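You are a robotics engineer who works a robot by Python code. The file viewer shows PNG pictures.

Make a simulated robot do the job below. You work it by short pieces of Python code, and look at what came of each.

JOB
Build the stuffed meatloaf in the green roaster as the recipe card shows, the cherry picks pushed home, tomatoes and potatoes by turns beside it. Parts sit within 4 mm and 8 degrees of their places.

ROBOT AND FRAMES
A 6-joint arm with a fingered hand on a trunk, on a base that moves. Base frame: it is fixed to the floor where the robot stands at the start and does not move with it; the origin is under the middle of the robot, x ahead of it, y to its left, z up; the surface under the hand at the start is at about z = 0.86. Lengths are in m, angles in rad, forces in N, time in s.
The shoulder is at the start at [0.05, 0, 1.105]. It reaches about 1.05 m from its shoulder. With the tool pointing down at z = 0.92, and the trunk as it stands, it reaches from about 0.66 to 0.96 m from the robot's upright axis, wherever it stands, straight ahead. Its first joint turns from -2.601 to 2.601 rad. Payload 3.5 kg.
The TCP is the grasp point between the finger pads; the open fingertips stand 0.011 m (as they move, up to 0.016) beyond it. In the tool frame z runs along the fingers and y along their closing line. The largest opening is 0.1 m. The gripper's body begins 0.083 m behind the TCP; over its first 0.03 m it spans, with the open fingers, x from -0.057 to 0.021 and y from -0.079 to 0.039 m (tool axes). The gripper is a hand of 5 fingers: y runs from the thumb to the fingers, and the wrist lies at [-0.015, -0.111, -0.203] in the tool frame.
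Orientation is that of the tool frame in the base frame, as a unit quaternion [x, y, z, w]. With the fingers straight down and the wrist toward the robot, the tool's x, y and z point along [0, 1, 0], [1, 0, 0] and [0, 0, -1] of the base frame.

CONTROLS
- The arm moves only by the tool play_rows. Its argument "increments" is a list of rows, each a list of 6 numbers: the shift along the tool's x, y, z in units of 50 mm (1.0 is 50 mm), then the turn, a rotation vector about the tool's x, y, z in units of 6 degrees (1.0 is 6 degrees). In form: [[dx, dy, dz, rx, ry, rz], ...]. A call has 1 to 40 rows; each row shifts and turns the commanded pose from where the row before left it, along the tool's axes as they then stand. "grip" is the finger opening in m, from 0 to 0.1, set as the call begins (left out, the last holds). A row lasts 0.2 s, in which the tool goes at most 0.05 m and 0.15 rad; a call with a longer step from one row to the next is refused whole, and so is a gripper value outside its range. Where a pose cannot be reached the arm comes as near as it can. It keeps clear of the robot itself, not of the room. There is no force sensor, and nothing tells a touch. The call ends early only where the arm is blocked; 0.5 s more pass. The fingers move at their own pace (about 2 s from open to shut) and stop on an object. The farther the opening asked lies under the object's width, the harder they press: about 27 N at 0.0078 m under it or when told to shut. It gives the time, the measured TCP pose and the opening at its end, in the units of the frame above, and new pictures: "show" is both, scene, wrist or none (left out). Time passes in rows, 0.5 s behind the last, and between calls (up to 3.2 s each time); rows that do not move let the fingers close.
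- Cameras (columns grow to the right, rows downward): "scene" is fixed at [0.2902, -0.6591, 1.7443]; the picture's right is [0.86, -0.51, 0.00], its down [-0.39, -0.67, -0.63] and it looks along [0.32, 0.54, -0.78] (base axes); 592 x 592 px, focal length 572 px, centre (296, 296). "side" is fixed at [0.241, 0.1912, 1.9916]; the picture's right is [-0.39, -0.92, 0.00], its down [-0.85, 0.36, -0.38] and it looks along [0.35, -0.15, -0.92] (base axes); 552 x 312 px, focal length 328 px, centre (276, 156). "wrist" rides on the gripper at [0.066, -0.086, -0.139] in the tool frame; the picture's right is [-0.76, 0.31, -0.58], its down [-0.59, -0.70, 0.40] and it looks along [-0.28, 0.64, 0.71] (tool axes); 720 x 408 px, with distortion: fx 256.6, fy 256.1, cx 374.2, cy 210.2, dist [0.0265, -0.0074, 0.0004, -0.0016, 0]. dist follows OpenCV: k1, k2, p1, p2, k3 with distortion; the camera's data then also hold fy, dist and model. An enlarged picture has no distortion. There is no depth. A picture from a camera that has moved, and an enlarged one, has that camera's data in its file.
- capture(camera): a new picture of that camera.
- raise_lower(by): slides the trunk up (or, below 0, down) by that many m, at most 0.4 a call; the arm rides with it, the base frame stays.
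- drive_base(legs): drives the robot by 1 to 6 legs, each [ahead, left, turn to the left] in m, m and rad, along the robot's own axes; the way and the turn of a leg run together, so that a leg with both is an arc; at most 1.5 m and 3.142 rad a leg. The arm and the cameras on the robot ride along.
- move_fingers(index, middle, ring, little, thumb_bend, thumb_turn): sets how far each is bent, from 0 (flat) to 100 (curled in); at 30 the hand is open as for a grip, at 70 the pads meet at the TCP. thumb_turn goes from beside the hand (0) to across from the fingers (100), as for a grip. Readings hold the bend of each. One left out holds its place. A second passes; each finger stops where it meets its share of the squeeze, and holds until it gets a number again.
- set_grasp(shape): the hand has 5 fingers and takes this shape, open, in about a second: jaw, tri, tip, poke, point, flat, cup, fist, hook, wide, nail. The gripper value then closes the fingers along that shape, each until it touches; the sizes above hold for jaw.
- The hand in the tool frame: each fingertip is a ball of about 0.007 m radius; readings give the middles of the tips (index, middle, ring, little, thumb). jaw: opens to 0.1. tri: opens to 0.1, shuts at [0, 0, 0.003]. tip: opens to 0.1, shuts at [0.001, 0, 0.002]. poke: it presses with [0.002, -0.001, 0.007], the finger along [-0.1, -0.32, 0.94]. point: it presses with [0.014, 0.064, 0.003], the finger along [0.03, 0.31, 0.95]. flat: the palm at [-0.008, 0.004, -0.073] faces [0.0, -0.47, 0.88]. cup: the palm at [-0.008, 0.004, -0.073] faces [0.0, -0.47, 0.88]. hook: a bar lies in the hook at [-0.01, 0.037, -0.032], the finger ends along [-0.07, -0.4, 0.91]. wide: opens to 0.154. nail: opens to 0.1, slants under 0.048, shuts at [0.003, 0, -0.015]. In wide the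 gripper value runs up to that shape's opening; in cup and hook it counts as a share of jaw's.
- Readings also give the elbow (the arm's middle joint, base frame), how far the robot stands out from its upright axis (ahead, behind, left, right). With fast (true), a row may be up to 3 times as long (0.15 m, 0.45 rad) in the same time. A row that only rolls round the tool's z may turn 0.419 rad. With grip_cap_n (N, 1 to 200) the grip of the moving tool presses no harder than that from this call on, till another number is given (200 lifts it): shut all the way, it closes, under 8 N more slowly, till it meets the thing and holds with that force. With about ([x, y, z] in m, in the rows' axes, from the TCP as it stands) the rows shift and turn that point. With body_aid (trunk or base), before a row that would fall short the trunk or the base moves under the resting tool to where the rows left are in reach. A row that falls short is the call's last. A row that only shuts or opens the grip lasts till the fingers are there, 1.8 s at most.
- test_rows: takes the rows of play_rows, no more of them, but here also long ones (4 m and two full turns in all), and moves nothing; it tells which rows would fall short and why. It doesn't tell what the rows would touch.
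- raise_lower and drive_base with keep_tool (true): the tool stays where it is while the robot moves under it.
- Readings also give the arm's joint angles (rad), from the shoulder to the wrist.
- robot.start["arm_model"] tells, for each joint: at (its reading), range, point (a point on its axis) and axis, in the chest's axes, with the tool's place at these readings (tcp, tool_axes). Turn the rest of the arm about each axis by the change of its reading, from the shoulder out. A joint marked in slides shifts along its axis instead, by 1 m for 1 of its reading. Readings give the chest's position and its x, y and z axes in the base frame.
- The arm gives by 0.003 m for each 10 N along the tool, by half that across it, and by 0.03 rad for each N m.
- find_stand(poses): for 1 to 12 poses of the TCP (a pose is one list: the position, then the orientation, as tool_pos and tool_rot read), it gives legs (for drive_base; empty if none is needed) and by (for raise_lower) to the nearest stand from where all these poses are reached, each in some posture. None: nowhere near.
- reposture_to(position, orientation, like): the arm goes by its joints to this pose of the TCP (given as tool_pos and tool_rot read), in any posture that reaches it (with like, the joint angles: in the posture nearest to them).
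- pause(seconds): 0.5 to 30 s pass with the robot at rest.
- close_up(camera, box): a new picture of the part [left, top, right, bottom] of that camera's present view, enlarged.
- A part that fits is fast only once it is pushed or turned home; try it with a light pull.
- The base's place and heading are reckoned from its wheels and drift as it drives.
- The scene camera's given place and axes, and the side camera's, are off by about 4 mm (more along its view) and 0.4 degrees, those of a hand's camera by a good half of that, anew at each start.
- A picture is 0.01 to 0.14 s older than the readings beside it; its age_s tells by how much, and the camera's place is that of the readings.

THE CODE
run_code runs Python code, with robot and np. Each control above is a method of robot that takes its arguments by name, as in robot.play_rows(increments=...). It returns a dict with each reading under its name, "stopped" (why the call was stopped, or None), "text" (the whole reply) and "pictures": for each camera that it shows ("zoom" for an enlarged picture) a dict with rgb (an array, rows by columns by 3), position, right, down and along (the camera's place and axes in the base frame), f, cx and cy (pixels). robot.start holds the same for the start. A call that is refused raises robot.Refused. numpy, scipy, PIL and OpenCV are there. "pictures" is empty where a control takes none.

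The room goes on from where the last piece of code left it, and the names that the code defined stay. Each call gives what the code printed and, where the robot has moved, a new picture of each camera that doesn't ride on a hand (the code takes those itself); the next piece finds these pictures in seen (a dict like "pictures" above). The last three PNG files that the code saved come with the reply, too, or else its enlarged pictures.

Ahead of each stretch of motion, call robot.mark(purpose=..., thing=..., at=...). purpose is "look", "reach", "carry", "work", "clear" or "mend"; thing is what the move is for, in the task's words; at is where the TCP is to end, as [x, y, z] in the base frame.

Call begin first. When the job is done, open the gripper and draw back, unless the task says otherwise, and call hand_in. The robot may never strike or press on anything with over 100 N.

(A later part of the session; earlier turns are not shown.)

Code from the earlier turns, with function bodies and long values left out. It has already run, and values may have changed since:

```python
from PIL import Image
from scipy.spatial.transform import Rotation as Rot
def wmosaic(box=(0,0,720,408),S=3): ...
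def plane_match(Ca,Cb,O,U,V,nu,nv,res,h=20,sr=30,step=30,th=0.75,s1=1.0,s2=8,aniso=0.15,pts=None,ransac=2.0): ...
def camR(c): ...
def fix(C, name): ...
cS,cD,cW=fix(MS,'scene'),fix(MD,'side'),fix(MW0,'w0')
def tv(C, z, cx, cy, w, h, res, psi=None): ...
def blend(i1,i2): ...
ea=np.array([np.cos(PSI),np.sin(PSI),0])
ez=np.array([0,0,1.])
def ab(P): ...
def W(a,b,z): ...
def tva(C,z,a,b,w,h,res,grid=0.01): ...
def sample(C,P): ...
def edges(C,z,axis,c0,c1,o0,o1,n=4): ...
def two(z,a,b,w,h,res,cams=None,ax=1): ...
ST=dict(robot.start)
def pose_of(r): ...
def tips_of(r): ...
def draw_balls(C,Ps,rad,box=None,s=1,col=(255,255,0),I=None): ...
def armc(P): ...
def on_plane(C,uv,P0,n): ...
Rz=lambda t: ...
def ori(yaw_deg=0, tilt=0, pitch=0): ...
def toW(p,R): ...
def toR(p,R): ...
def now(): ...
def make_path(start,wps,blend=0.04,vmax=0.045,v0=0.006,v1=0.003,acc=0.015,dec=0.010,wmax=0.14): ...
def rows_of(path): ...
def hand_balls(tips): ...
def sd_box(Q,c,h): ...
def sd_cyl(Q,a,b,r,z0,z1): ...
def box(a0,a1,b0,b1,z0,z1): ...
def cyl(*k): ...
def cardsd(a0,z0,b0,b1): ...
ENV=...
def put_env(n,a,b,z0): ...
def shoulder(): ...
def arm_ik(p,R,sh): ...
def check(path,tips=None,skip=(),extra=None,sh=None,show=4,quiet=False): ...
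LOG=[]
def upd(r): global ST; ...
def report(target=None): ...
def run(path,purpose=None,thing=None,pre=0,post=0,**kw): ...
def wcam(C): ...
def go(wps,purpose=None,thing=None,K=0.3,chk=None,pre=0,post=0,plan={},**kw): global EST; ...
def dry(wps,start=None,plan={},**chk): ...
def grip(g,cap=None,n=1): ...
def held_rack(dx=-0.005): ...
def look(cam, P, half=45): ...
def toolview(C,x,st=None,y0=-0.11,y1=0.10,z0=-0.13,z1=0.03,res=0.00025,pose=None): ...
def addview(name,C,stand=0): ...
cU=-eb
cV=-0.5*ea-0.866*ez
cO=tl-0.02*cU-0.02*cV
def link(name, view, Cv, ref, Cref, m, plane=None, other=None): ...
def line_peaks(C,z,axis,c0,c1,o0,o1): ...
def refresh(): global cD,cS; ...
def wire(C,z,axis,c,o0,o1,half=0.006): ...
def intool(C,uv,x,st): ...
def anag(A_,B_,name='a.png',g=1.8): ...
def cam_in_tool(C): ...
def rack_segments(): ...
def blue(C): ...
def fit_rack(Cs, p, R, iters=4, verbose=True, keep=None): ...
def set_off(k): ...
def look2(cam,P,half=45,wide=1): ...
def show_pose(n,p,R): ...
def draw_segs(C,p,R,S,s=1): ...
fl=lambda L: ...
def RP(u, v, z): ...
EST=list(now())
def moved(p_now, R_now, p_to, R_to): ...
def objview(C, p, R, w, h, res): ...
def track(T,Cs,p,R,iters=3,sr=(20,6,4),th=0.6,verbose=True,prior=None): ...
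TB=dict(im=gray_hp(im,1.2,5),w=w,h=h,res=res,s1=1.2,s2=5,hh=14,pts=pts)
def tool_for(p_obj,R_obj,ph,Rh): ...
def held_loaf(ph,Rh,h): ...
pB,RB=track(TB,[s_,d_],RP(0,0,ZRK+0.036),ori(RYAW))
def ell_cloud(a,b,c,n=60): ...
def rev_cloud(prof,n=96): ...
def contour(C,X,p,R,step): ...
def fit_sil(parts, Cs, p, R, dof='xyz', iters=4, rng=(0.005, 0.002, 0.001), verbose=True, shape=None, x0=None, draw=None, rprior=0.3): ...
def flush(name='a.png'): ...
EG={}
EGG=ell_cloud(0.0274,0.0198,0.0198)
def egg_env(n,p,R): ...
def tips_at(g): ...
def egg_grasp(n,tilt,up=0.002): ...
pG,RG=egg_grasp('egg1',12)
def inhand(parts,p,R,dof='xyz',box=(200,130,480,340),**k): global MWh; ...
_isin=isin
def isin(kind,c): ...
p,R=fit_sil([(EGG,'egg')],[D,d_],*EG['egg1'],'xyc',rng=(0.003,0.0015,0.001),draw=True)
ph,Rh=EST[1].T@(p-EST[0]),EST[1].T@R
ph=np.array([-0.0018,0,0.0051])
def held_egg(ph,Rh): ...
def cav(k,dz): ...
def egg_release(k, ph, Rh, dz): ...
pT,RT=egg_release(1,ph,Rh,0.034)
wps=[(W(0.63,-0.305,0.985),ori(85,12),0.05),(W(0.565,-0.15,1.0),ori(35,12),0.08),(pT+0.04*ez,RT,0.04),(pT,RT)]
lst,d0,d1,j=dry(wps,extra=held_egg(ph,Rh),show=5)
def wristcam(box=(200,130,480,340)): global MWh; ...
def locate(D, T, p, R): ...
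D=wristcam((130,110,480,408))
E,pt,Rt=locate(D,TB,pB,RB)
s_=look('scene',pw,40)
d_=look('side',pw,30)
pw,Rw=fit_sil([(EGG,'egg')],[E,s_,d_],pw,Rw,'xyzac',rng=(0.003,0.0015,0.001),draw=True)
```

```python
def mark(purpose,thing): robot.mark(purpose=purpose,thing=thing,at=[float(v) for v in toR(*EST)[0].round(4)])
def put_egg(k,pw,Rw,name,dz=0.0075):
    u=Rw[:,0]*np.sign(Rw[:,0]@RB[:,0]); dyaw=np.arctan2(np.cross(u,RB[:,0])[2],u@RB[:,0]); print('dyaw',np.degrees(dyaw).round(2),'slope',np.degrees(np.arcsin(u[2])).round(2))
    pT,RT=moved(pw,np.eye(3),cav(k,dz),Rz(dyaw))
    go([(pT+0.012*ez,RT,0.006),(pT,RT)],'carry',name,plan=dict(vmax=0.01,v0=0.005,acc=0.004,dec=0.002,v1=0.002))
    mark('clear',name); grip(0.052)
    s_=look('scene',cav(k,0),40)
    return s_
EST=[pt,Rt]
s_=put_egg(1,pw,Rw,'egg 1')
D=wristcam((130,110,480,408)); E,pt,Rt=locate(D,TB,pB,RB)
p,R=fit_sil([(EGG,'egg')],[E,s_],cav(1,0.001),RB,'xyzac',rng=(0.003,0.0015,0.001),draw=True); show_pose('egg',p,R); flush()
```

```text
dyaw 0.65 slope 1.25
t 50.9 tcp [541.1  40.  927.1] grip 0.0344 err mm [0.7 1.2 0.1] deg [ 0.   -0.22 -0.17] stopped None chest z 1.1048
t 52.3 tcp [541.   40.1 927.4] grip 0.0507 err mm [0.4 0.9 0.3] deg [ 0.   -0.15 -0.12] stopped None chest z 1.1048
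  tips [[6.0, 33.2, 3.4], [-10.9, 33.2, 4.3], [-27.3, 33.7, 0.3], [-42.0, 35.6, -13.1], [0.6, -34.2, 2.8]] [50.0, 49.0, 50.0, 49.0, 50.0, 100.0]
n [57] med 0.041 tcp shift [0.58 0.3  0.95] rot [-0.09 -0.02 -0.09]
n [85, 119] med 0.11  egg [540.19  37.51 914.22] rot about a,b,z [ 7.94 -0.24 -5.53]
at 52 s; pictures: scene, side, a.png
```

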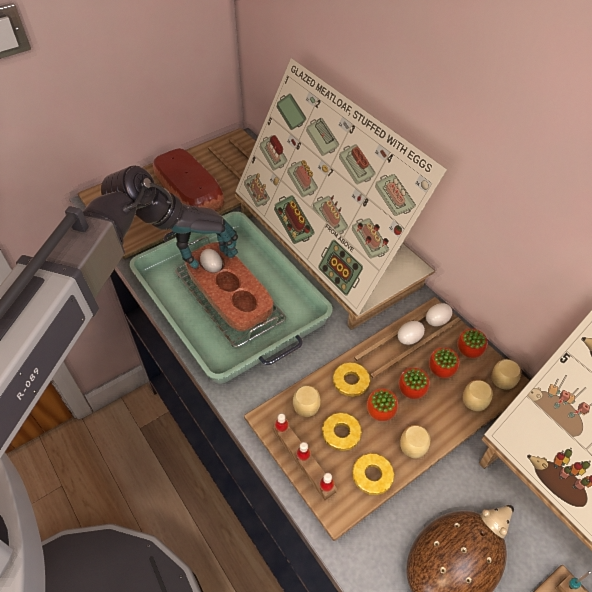

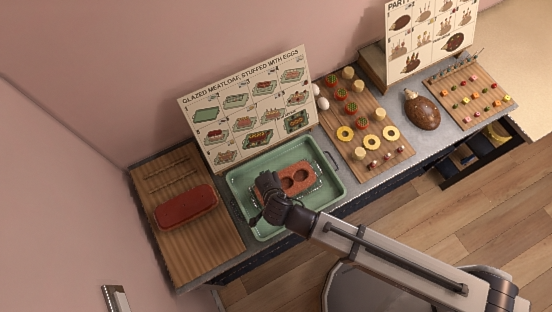

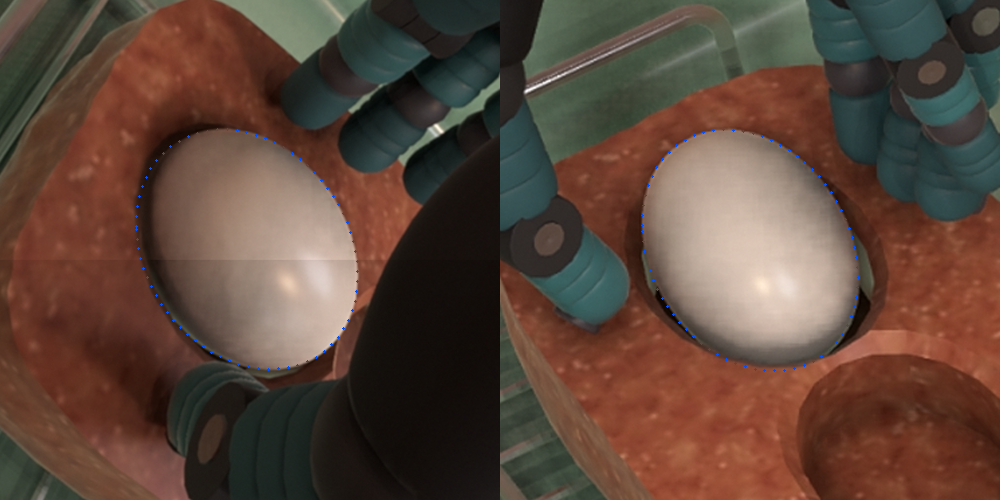

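```python
egg_env('egg1',cav(1,0),RB); EST=[(EST[0]+pt)/2,Rt]
def safe(wps,mind=0.003,ignore=(),**k):
    lst,d0,d1,j=dry(wps,**k); m=min(v[0] for n,v in lst if n not in ignore)
    assert m>mind and d0>0.484 and d1<0.807 and j<1.98,(m,d0,d1,j)
pG,RG=egg_grasp('egg2',12,0.0015)
wps=[(EST[0]+0.065*ez,EST[1],0.04),(W(0.575,-0.16,1.0),ori(40,12),0.08),(W(0.655,-0.314,0.985),ori(88,12),0.05),(pG+0.06*ez,RG,0.035),(pG,RG)]
pl=dict(dec=0.006,v1=0.002)
safe(wps,ignore=('bottom',),plan=pl,show=6)
go(wps,'reach','egg 2',plan=pl)
grip(0.030,8); ENV.pop('egg2')
D=wristcam(); d_=look('side',EST[0],30)
p,R=fit_sil([(EGG,'egg')],[D],*EG['egg2'],'xyc',rng=(0.003,0.0015,0.001),draw=True); show_pose('egg',p,R)
ph,Rh=EST[1].T@(p-EST[0]),EST[1].T@R; print(ph*1000)
s_=look('scene',cav(1,0),40); d_=look('side',cav(1,0),25)
p,R=fit_sil([(EGG,'egg')],[d_,s_],cav(1,0.001),RB,'xyzac',rng=(0.003,0.0015,0.001),draw=True); show_pose('egg1',p,R); flush()
```

```text
rows 21 reach 0.505..0.765 j5 1.61 | bottom-index 2.1@0; egg2-thumb 5.2@21; egg1-thumb 6.8@0; tom3-thumb 6.9@21; card-middle 8.5@16; rails-thumb 8.9@21
t 56.9 tcp [ 756.6 -310.8  891.2] grip 0.0513 err mm [ 1.3  1.2 -5. ] deg [ 0.26 -0.08  0.05] stopped None chest z 1.1051
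t 58.4 tcp [ 756.7 -310.9  891.4] grip 0.0347 err mm [ 1.   0.8 -3.3] deg [ 0.18 -0.06  0.03] stopped None chest z 1.1051
  tips [[6.2, 23.8, 3.6], [-10.6, 23.9, 4.2], [-26.9, 19.0, -0.3], [-42.4, 21.4, -11.8], [0.0, -25.4, 2.2]] [57.0, 56.0, 61.0, 61.0, 56.0, 100.0]
n [50] med 0.06  egg [ 759.94 -311.08  892.17] rot about a,b,z [ -0.     0.   -91.71]
[-3.63818673  0.56522718  3.3848678 ]
n [110, 117] med 0.11  egg1 [540.31  37.33 914.19] rot about a,b,z [ 9.6  -0.09 -4.71]
at 58 s; pictures: scene, side, a.png
```

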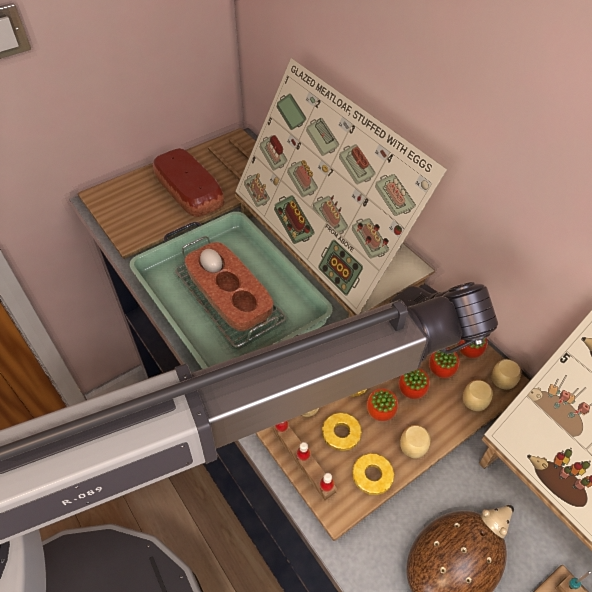

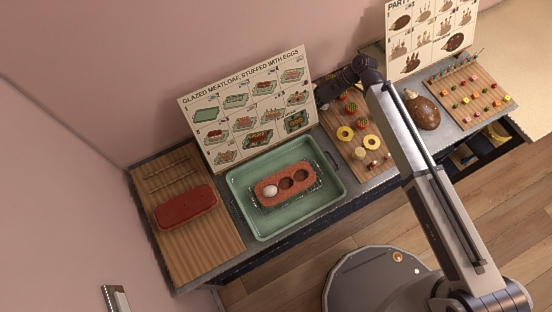

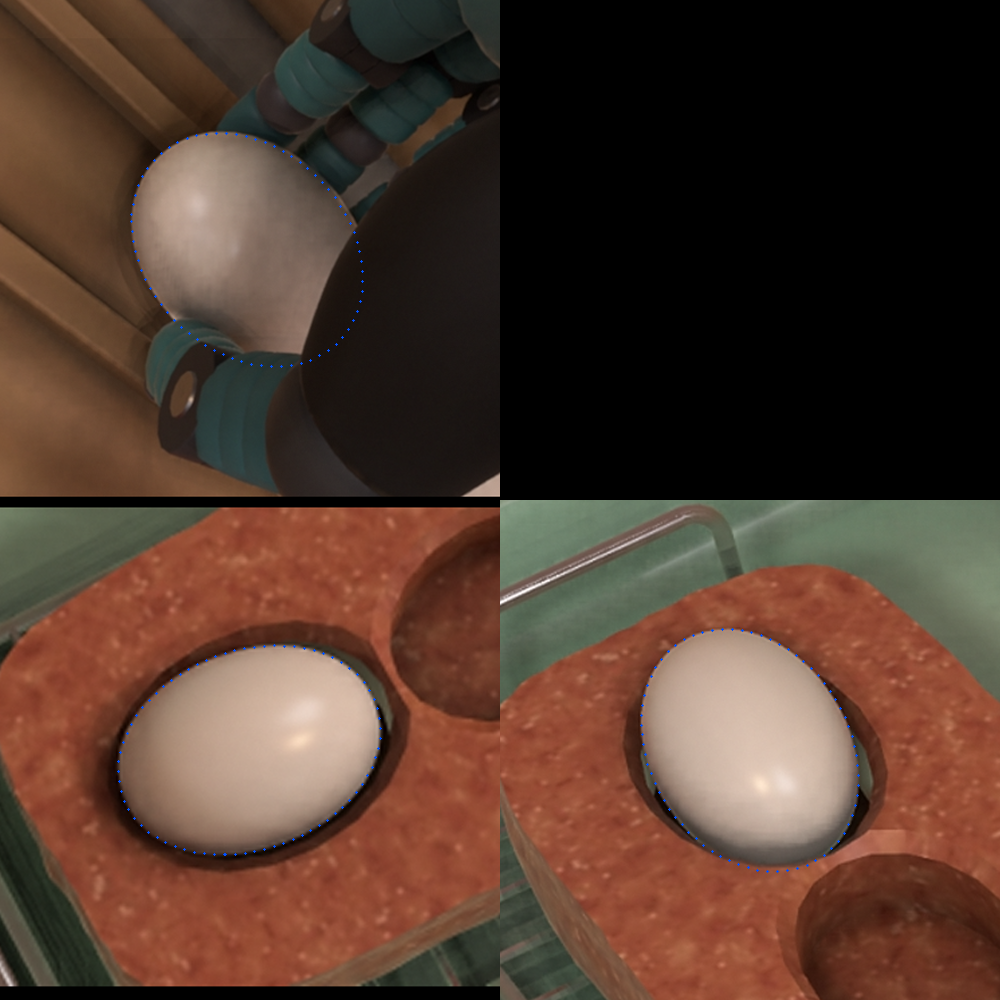

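```python
for L in LOG[-9:]:
    ch=np.array(L['chest position']); ax=np.array(L['chest axes']); print(L['t'],(ab(toW(*pose_of(L))[0])*1000).round(1),ch,ax[0],ax[1],L['joint angles'])
s_=look('scene',cav(1,0),30); d_=look('side',cav(1,0),25)
Image.fromarray(s_['rgb']).resize((1000,1000),Image.BICUBIC).save('a.png')
Image.fromarray(np.hstack([tva(d_,0.9138,0.540,0.035,0.09,0.07,0.0001),tva(s_,0.9138,0.540,0.035,0.09,0.07,0.0001)])).save('b.png')
s2=look2('scene',pB,60,2); d2=look2('side',pB,42,2); show_pose('loaf',*track(TB,[s2,d2],pB,RB))
D=wristcam((120,80,560,408))
m=plane_match(cS,D,cO,cU,cV,1150,850,0.0004,h=20,sr=30,step=30,s1=1.5); print(len(m))
Image.fromarray(D['rgb']).save('c.png')
```

```text
41.6 [ 683.3 -313.5  937. ] [-0.0463 -0.2726  1.1044] [ 1.0e+00 -2.7e-03  3.0e-04] [ 2.7e-03  1.0e+00 -5.0e-04] [0.131, 1.618, 0.0, 0.215, 0.677, -1.58, -1.838]
43.1 [ 683.5 -312.1  896.7] [-0.0463 -0.2726  1.1044] [ 1.0e+00 -2.6e-03  4.0e-04] [ 2.6e-03  1.0e+00 -5.0e-04] [0.127, 1.56, 0.0, 0.213, 0.675, -1.531, -1.88]
44.2 [ 683.8 -312.2  896.3] [-0.0463 -0.2726  1.1044] [ 1.0e+00 -2.6e-03  3.0e-04] [ 2.6e-03  1.0e+00 -5.0e-04] [0.127, 1.56, 0.0, 0.213, 0.675, -1.529, -1.88]
45.6 [ 682.5 -311.3  927.1] [-0.0463 -0.2725  1.1044] [ 1.0e+00 -2.6e-03  3.0e-04] [ 2.6e-03  1.0e+00 -5.0e-04] [0.129, 1.604, 0.0, 0.213, 0.675, -1.564, -1.852]
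49.6 [539.3  36.6 951.7] [-0.0479 -0.2714  1.1048] [ 1.0e+00 -2.6e-03  9.0e-04] [ 0.0026  1.     -0.0015] [-0.737, 1.656, 0.0, 0.084, -0.552, -1.257, 0.642]
50.9 [541.1  40.  927.1] [-0.0479 -0.2714  1.1048] [ 1.0e+00 -2.6e-03  9.0e-04] [ 0.0026  1.     -0.0015] [-0.738, 1.613, 0.0, 0.086, -0.559, -1.215, 0.661]
52.3 [541.   40.1 927.4] [-0.0479 -0.2714  1.1048] [ 1.0e+00 -2.6e-03  9.0e-04] [ 0.0026  1.     -0.0015] [-0.738, 1.613, 0.0, 0.086, -0.559, -1.216, 0.66]
56.9 [ 756.6 -310.8  891.2] [-0.0464 -0.2728  1.1051] [ 1.0e+00 -2.6e-03  2.0e-04] [ 2.6e-03  1.0e+00 -6.0e-04] [0.105, 1.555, 0.0, 0.284, 0.679, -1.513, -1.866]
58.4 [ 756.7 -310.9  891.4] [-0.0464 -0.2728  1.1051] [ 1.0e+00 -2.6e-03  2.0e-04] [ 2.6e-03  1.0e+00 -6.0e-04] [0.105, 1.555, 0.0, 0.284, 0.679, -1.513, -1.866]
n [218, 223] med 0.015 loaf [540.51 -24.92 913.69] rot about a,b,z [0.01 0.01 0.45]
3
at 58 s; pictures: a.png, b.png, c.png
```

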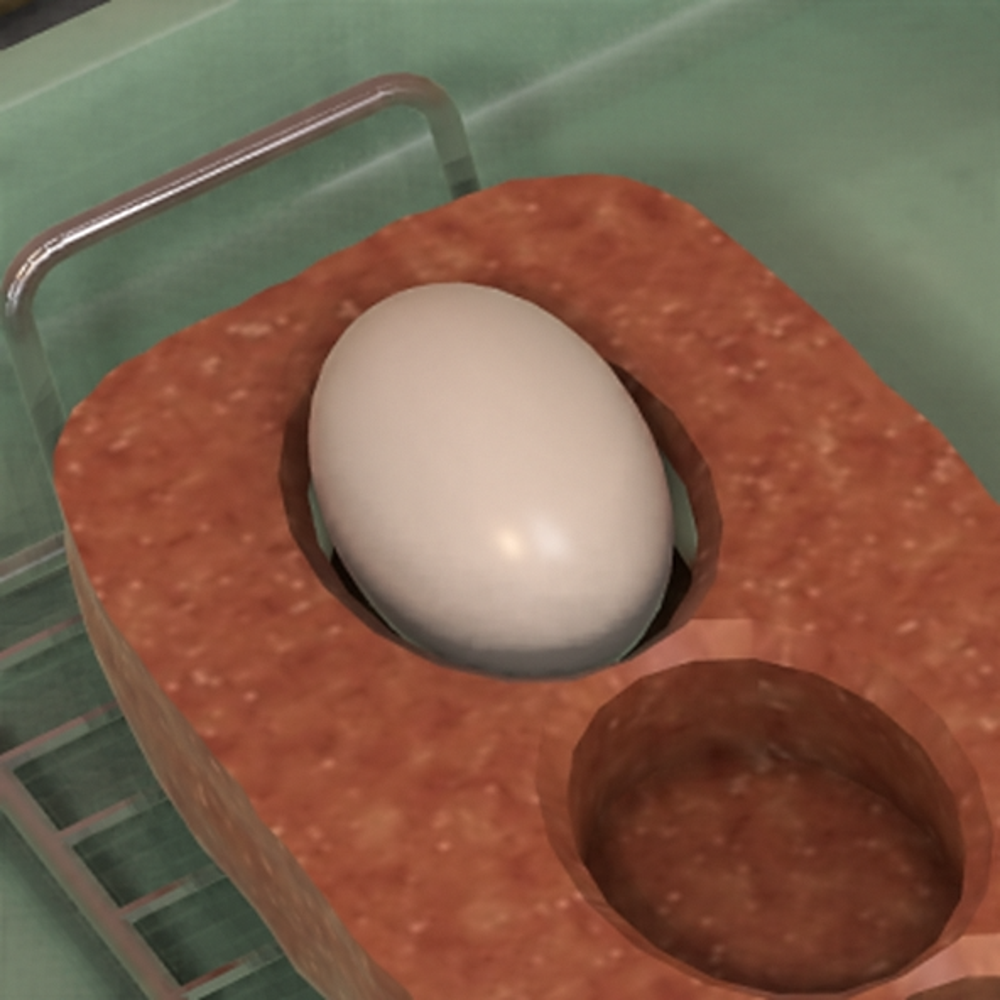

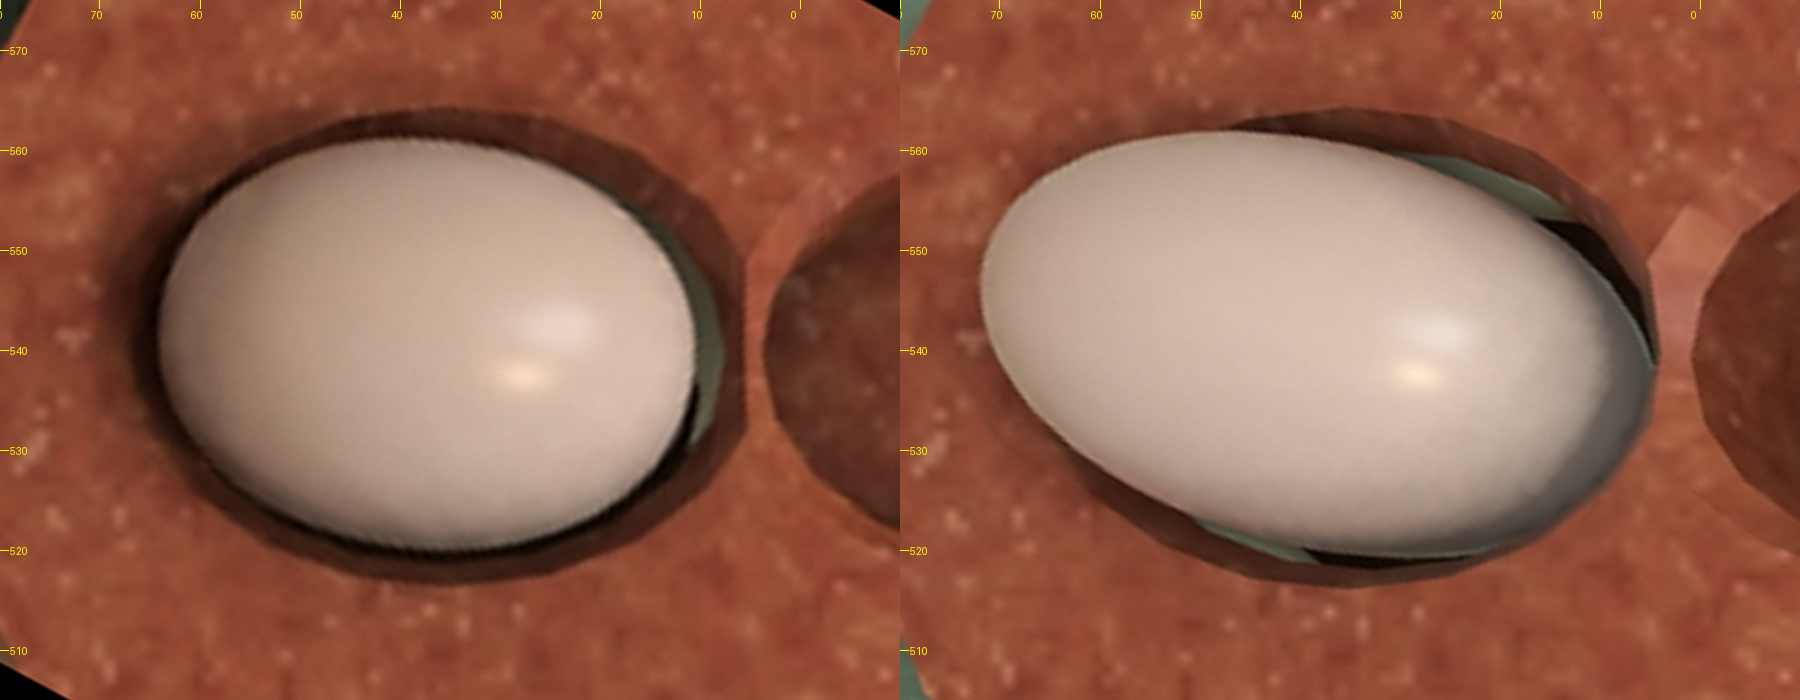

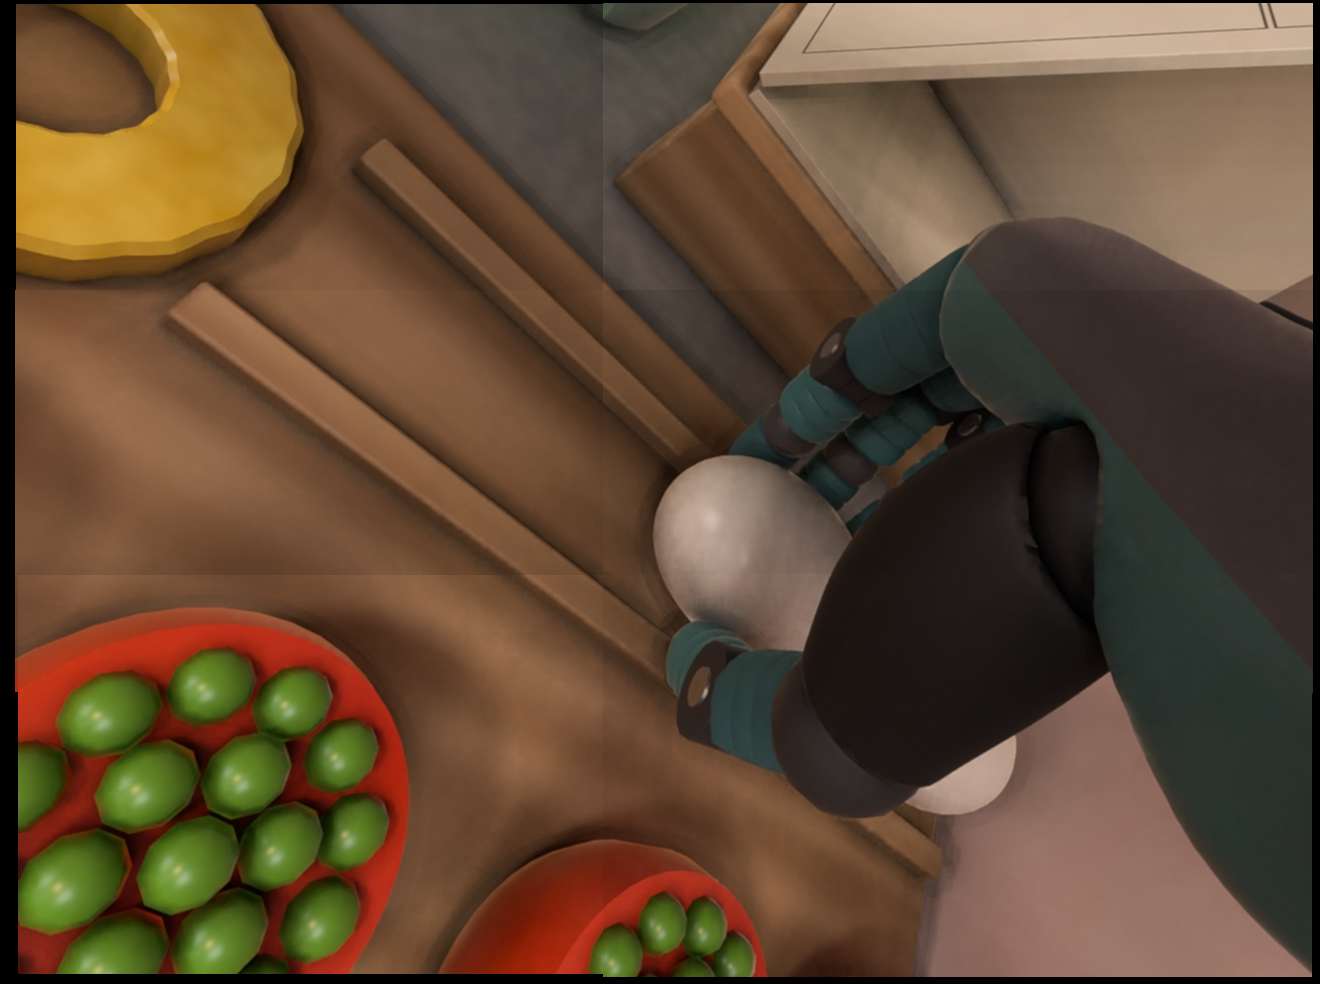

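```python
KP=np.diag([0.001**2]*3+[np.radians(0.15)**2]*3)
EST=[EST[0]+W(0.0006,0.0005,-0.0022),Rot.from_rotvec(np.radians(0.22)*ea).as_matrix()@EST[1]]
skew=lambda v:np.array([[0,-v[2],v[1]],[v[2],0,-v[0]],[-v[1],v[0],0]])
def kf_meas(p,R,sp,sr):
    global EST,KP
    y=np.r_[p-EST[0],Rot.from_matrix(R@EST[1].T).as_rotvec()]; K=KP@np.linalg.inv(KP+np.diag([sp**2]*3+[np.radians(sr)**2]*3))
    x=K@y; KP=(np.eye(6)-K)@KP; EST=[EST[0]+x[:3],Rot.from_rotvec(x[3:]).as_matrix()@EST[1]]
def go(wps,purpose=None,thing=None,pre=0,post=0,plan={},contact=False,**kw):
    global EST,KP
    path=make_path(tuple(EST),wps,**plan)
    r=run(path,purpose,thing,pre,post,**kw)
    p,R=now(); pe,Re=path[-1]; d=pe-EST[0]; L=np.linalg.norm(d)
    if r['stopped'] or np.linalg.norm(p-pe)>0.008:
        print('!!! off plan:',r['text'][:700]); EST=[p,R]; KP=np.diag([0.001**2]*3+[np.radians(0.25)**2]*3); return r
    F=np.eye(6); F[:3,3:]=-skew(d); KP=F@KP@F.T+np.diag([(0.0001+0.001*L)**2]*3+[np.radians(0.01)**2]*3); EST=[pe,Re]
    if not contact: kf_meas(p,R,0.001,0.4)
    return r
D=wristcam(); d_=look('side',EST[0],30)
p,R=fit_sil([(EGG,'egg')],[D],*EG['egg2'],'xyc',rng=(0.003,0.0015,0.001)); show_pose('egg',p,R); print((EST[1].T@(p-EST[0]))*1000)
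def egg_grasp(n,tilt,up=0.003):
    R=ori(90,tilt); return EG[n][0]+up*ez-R@np.array([0.0,-0.0003,0.003]),R
EG['egg2']=(W(0.7577,-0.3124,0.8922),EG['egg2'][1])
pG,RG=egg_grasp('egg2',12); show_pose('to',pG,RG); show_pose('from',*EST)
mark('mend','egg 2'); grip(0.047)
go([(pG,RG)],'mend','egg 2',plan=dict(vmax=0.004,v0=0.003,v1=0.003))
grip(0.030,8)
D=wristcam()
p,R=fit_sil([(EGG,'egg')],[D],*EG['egg2'],'xyc',rng=(0.003,0.0015,0.001),draw=True); show_pose('egg',p,R)
ph,Rh=EST[1].T@(p-EST[0]),EST[1].T@R; print(ph*1000); flush()
```

```text
n [49] med 0.02  egg [ 759.34 -311.58  892.17] rot about a,b,z [  0.     0.   -89.34]
[-2.92860482 -0.43276952  0.98130032]
to [ 757.08 -312.1   898.13] rot about a,b,z [-9.42 -9.42 89.64]
from [ 756.28 -311.15  892.52] rot about a,b,z [-9.21 -9.67 89.62]
t 59.6 tcp [ 756.7 -310.9  891.6] grip 0.0450 err mm [ 0.4  0.3 -0.9] deg [-0.04 -0.06  0.03] stopped None chest z 1.1051
  tips [[5.9, 29.7, 4.1], [-11.6, 30.5, 4.1], [-27.1, 30.2, 0.8], [-41.5, 31.6, -11.9], [0.1, -31.0, 2.9]] [52.0, 51.0, 52.0, 52.0, 54.0, 100.0]
t 60.4 tcp [ 757.5 -311.4  897.8] grip 0.0452 err mm [ 0.4  0.7 -0.3] deg [ 0.14 -0.08  0.04] stopped None chest z 1.1051
t 61.7 tcp [ 757.4 -311.4  897.4] grip 0.0359 err mm [ 0.1  0.4 -0.6] deg [ 0.24 -0.07  0.04] stopped None chest z 1.1051
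  tips [[5.4, 24.9, 3.9], [-10.3, 24.1, 3.8], [-27.2, 19.4, 0.6], [-42.2, 20.6, -11.8], [-0.2, -25.2, 1.5]] [56.0, 56.0, 61.0, 61.0, 55.0, 100.0]
n [56] med 0.04  egg [ 759.49 -312.56  892.2 ] rot about a,b,z [ -0.     0.   -90.55]
[-0.97041684 -0.83274367  6.10142408]
at 62 s; pictures: scene, side, a.png
```

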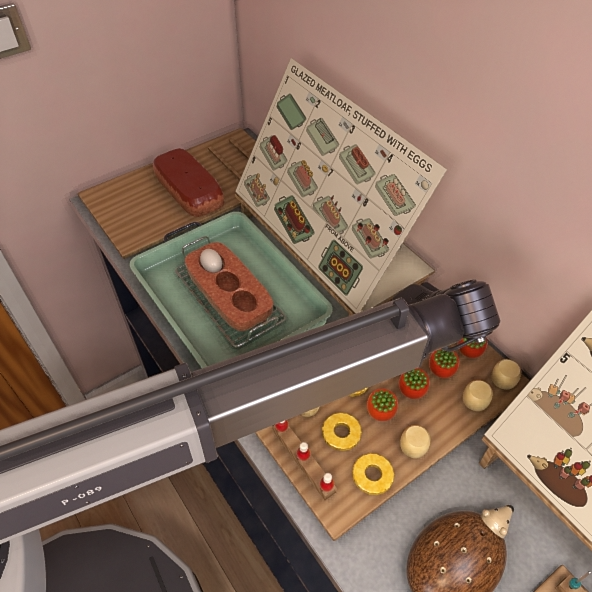

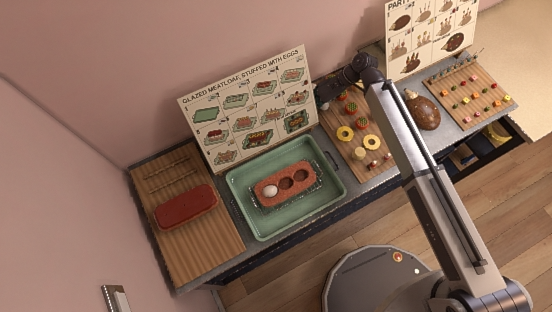

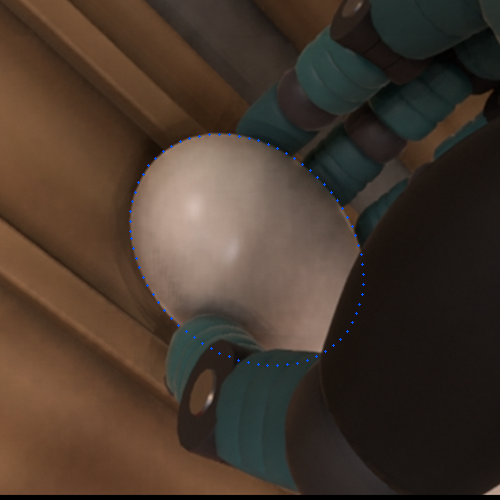

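```python
def carry_egg(k,name,ph,Rh,tilt,w0):
    go([(EST[0]+0.025*ez,EST[1])],'carry',name,plan=dict(vmax=0.014,v0=0.003,acc=0.004,v1=0.012))
    assert ST['grip_width']>0.0325
    pT,RT=egg_release(k,ph,Rh,0.021)
    wps=w0+[(W(0.565,-0.17,1.0),ori(35,tilt),0.08),(pT+0.05*ez,RT,0.04),(pT,RT)]
    pl=dict(dec=0.006,v1=0.002)
    safe(wps,ignore=('bottom',),extra=held_egg(ph,Rh),plan=pl,show=5)
    go(wps,'carry',name,plan=pl); print(ST['fingertips'])
def measure_egg(k,ph,Rh,draw=True):
    D=wristcam((130,110,480,408)); E,pt,Rt=locate(D,TB,pB,RB)
    pw,Rw=pt+Rt@ph,Rt@Rh; s_=look('scene',pw,40)
    pw,Rw=fit_sil([(EGG,'egg')],[E,s_],pw,Rw,'xyzac',rng=(0.002,0.001,0.0007),draw=draw); show_pose('egg',pw,Rw)
    ph,Rh=Rt.T@(pw-pt),Rt.T@Rw
    print('in hand',(ph*1000).round(2),'from cavity',(ab(pw-cav(k,0))*1000).round(2))
    return pw,Rw,ph,Rh
carry_egg(0,'egg 2',ph,Rh,12,[(W(0.735,-0.314,0.965),ori(90,12),0.03),(W(0.63,-0.312,0.99),ori(85,12),0.05)])
pw,Rw,ph,Rh=measure_egg(0,ph,Rh); flush()
```

```text
t 62.8 tcp [ 756.7 -312.2  923.1] grip 0.0344 err mm [-0.6 -0.5  0.1] deg [ 0.12 -0.07  0.03] stopped None chest z 1.1051
rows 20 reach 0.491..0.765 j5 1.60 | bottom-held 1.2@20; egg1-held 9.2@20; card-middle 13.1@2; rails-held 19.4@0; egg3-held 20.1@0
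t 67.2 tcp [542.6 -24.3 941.7] grip 0.0344 err mm [ 1.3 -1.5  1.2] deg [0.06 0.24 0.33] stopped None chest z 1.1045
[[0.0069, 0.0238, 0.004], [-0.0103, 0.0241, 0.0038], [-0.0272, 0.0194, 0.0006], [-0.0422, 0.0206, -0.0118], [-0.0002, -0.0252, 0.0015]]
n [114] med 0.024 tcp shift [ 0.15 -1.03  1.2 ] rot [-0.03  0.4   0.32]
n [57, 84] med 0.07  egg [540.62 -27.01 935.97] rot about a,b,z [  -0.77    2.07 -178.63]
in hand [-1.22 -1.28  6.9 ] from cavity [ 0.12 -2.07 22.21]
at 67 s; pictures: scene, side, a.png
```

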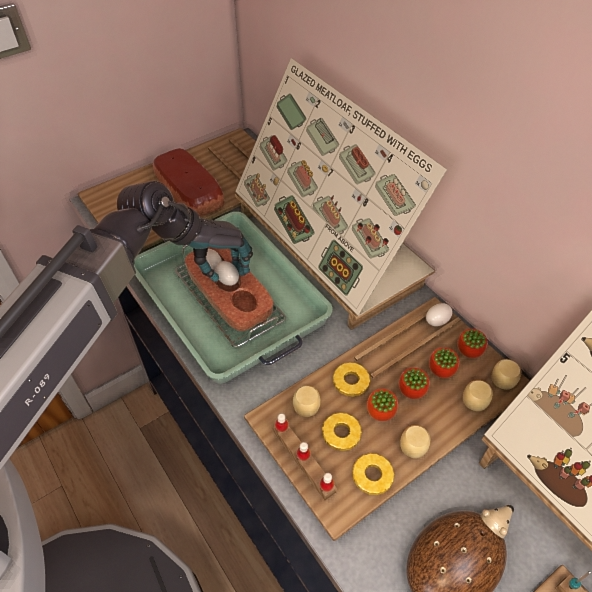

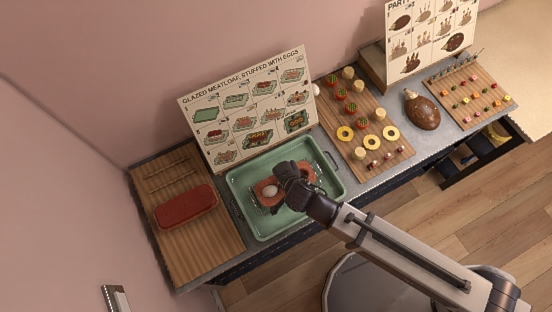

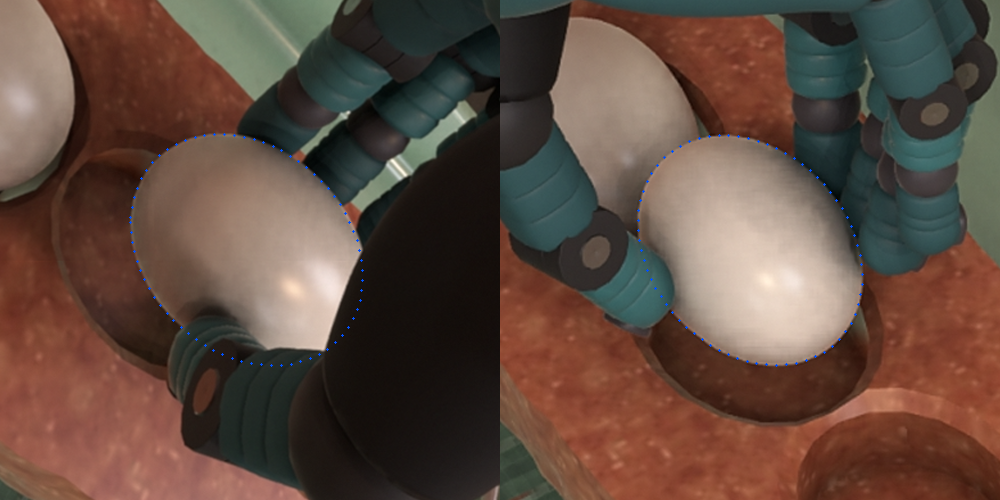

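```python
def lower_egg(k,pw,Rw,name,dz=0.0065,via=True):
    u=Rw[:,0]*np.sign(Rw[:,0]@RB[:,0]); rv=np.cross(u,RB[:,0]); print('turn',np.degrees(ab(rv)).round(2))
    pT,RT=moved(pw,np.eye(3),cav(k,dz),Rot.from_rotvec(rv).as_matrix())
    go(([(pT+0.008*ez,RT,0.004)] if via else [])+[(pT,RT)],'carry',name,plan=dict(vmax=0.007,v0=0.004,acc=0.003,dec=0.002,v1=0.0015))
lower_egg(0,pw,Rw,'egg 2')
pw,Rw,ph,Rh=measure_egg(0,ph,Rh); flush()
```

```text
turn [-1.33 -0.01 -0.91]
t 68.5 tcp [540.6 -21.2 927.5] grip 0.0343 err mm [-1.1 -0.   2. ] deg [ 0.11 -0.3  -0.02] stopped None chest z 1.1045
n [89] med 0.031 tcp shift [-0.37 -0.16  0.63] rot [-0.05 -0.13 -0.04]
n [52, 80] med 0.05  egg [539.91 -24.17 920.3 ] rot about a,b,z [ 5.0000e-02  6.4000e-01 -1.7871e+02]
in hand [-1.24 -1.07  6.96] from cavity [-0.59  0.78  6.55]
at 68 s; pictures: scene, side, a.png
```

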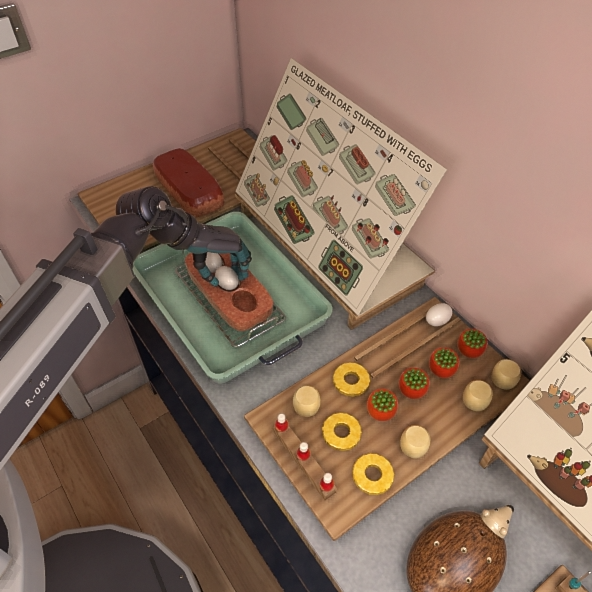

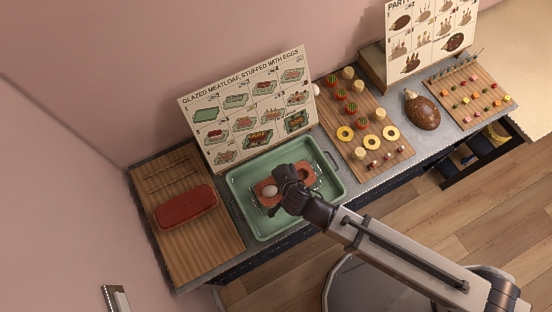

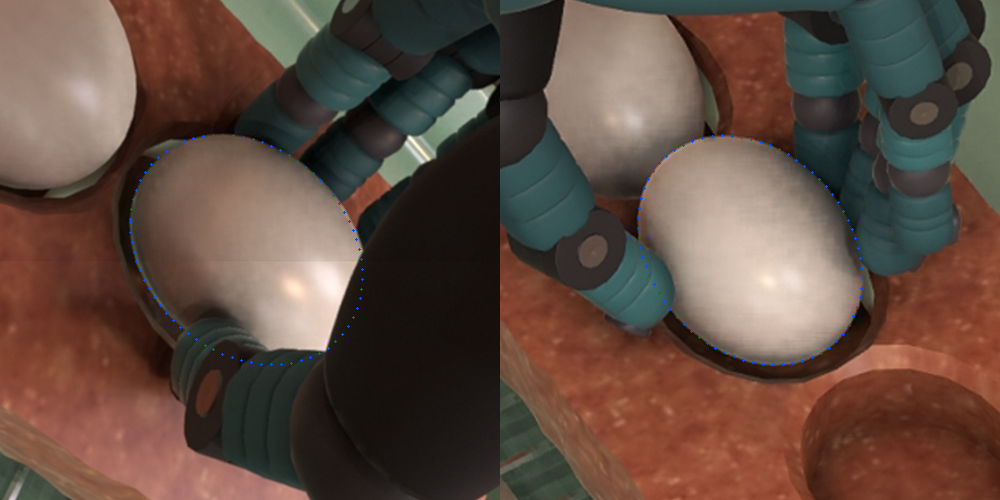

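```python
go([(EST[0]+W(0.0005,-0.0008,-0.0003),EST[1])],'carry','egg 2')
mark('clear','egg 2'); grip(0.050)
def placed_egg(k,wrist=True,p0=None,R0=None):
    Cs=[look('scene',cav(k,0),30),look('side',cav(k,0),22)]
    if wrist:
        D=wristcam((130,110,480,408)); E,pt,Rt=locate(D,TB,pB,RB); Cs=[E,Cs[0]]
    p,R=fit_sil([(EGG,'egg')],Cs,cav(k,0.0003) if p0 is None else p0,RB if R0 is None else R0,'xyzac',rng=(0.0025,0.0012,0.0007),draw=True)
    u=R[:,0]; print('egg',k,'off',(RB.T@(p-cav(k,0))*1000).round(2),'left end up %.1f yaw %.1f'%(np.degrees(np.arcsin(u[2])),np.degrees(np.cross(RB[:,0],u)[2])))
    return p,R
e2=placed_egg(0); flush()
```

```text
t 68.9 tcp [541.1 -21.2 927.4] grip 0.0342 err mm [-0.7  0.8  1.5] deg [ 0.05 -0.31 -0.05] stopped None chest z 1.1045
t 70.4 tcp [541.6 -20.4 925.7] grip 0.0539 err mm [-0.1  1.4 -0.5] deg [-0.07 -0.21  0.03] stopped None chest z 1.1045
  tips [[5.8, 33.2, 3.9], [-10.7, 32.0, 4.3], [-26.6, 33.1, 1.3], [-43.7, 33.5, -12.8], [-0.2, -34.9, 3.3]] [49.0, 50.0, 50.0, 50.0, 47.0, 100.0]
n [76] med 0.028 tcp shift [0.29 0.14 0.04] rot [-0.18  0.05 -0.02]
n [86, 120] med 0.06  egg 0 off [ 2.12 -0.54 -0.38] left end up 6.6 yaw 0.2
at 70 s; pictures: scene, side, a.png
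```

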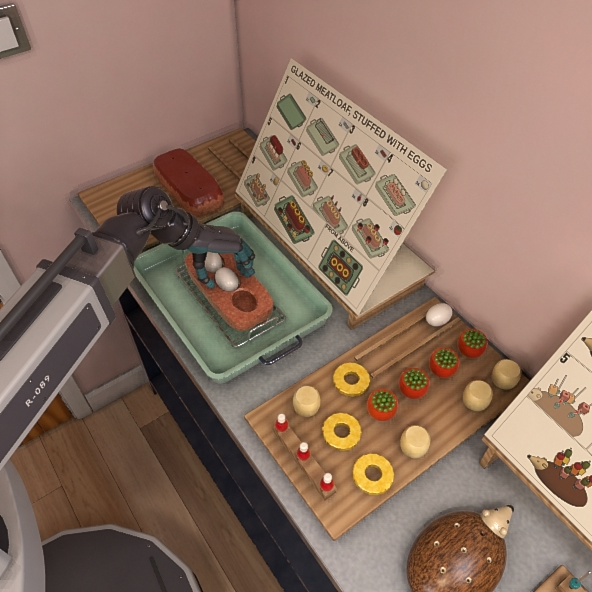

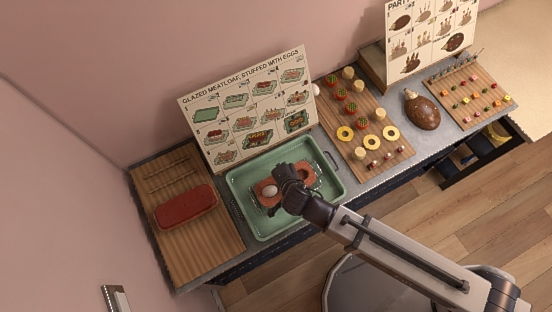

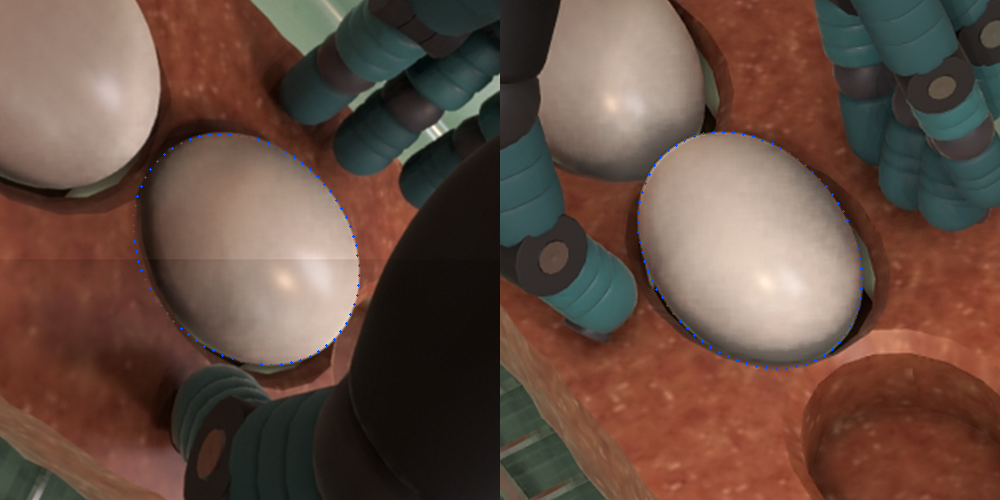

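```python
def level_egg(k,e,name,t0=5,via=None,over=1.0,cap=4):
    p,R=e; u=R[:,0]*np.sign(R[:,0]@RB[:,0]); sl=np.degrees(np.arcsin(u[2])); yw=np.degrees(np.cross(RB[:,0],u)[2]); y0=0.45
    q=np.array([-0.0008,-0.0008,0.0125]); R0=ori(y0+yw,t0); R1=ori(y0+yw*(1-over),t0+sl*over); c1=cav(k,0.0002)
    wps=(via(p-R0@q,R0) if via else [])+[(p-R0@q,R0)]
    dry(wps,show=4,plan=dict(vmax=0.02,dec=0.004,v1=0.002))
    go(wps,'mend',name,plan=dict(vmax=0.02,dec=0.004,v1=0.002))
    grip(0.028,cap)
    go([((p+c1)/2-ori(y0+yw*(1-over/2),t0+sl*over/2)@q,ori(y0+yw*(1-over/2),t0+sl*over/2),0),(c1-R1@q,R1)],'mend',name,plan=dict(vmax=0.003,v0=0.002,v1=0.002,wmax=0.04),contact=True)
    print(ST['fingertips'])
    mark('clear',name); grip(0.050)
    return placed_egg(k)
egg_env('egg2',*e2); egg_env('egg1',W(0.5403,0.0373,0.9142),RB)
e2=level_egg(0,e2,'egg 2'); flush()
```

```text
rows 3 reach 0.517..0.533 j5 1.18 | bottom-index 0.3@0; egg2-thumb 6.0@0; egg1-index 29.4@3; rack-index 35.3@0
t 72.0 tcp [540.1 -20.8 925.6] grip 0.0513 err mm [-0.6  0.1 -0.9] deg [ 0.05  0.01 -0.06] stopped None chest z 1.1046
t 73.3 tcp [541.4 -20.9 924.8] grip 0.0317 err mm [ 0.8 -0.  -1.5] deg [-0.03 -0.06 -0.06] stopped None chest z 1.1045
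  tips [[6.2, 23.2, 3.8], [-11.3, 21.6, 4.1], [-27.1, 16.8, 1.3], [-42.9, 18.1, -11.3], [-0.4, -25.9, 1.5]] [57.0, 58.0, 63.0, 63.0, 55.0, 100.0]
t 74.4 tcp [541.7 -20.6 925.2] grip 0.0303 err mm [ 0.4  1.1 -0.8] deg [ 0.05 -0.39  0.21] stopped None chest z 1.1045
[[0.0057, 0.0217, 0.0047], [-0.0103, 0.0217, 0.0042], [-0.0262, 0.0158, 0.0012], [-0.0436, 0.016, -0.0115], [-0.0002, -0.0252, 0.0027]]
t 76.5 tcp [540.3 -21.2 925.7] grip 0.0521 err mm [-1.   0.4 -0.3] deg [-0.02  0.    0.01] stopped None chest z 1.1045
  tips [[6.3, 32.6, 4.4], [-10.7, 30.9, 4.3], [-27.4, 33.0, 1.2], [-43.0, 33.0, -12.6], [-1.0, -34.1, 2.6]] [49.0, 51.0, 50.0, 50.0, 49.0, 100.0]
n [71] med 0.027 tcp shift [-0.78  0.21  0.24] rot [-0.15  0.25  0.12]
n [75, 101] med 0.07  egg 0 off [ 0.39 -1.49  0.23] left end up -0.8 yaw -1.8
at 77 s; pictures: scene, side, a.png
```

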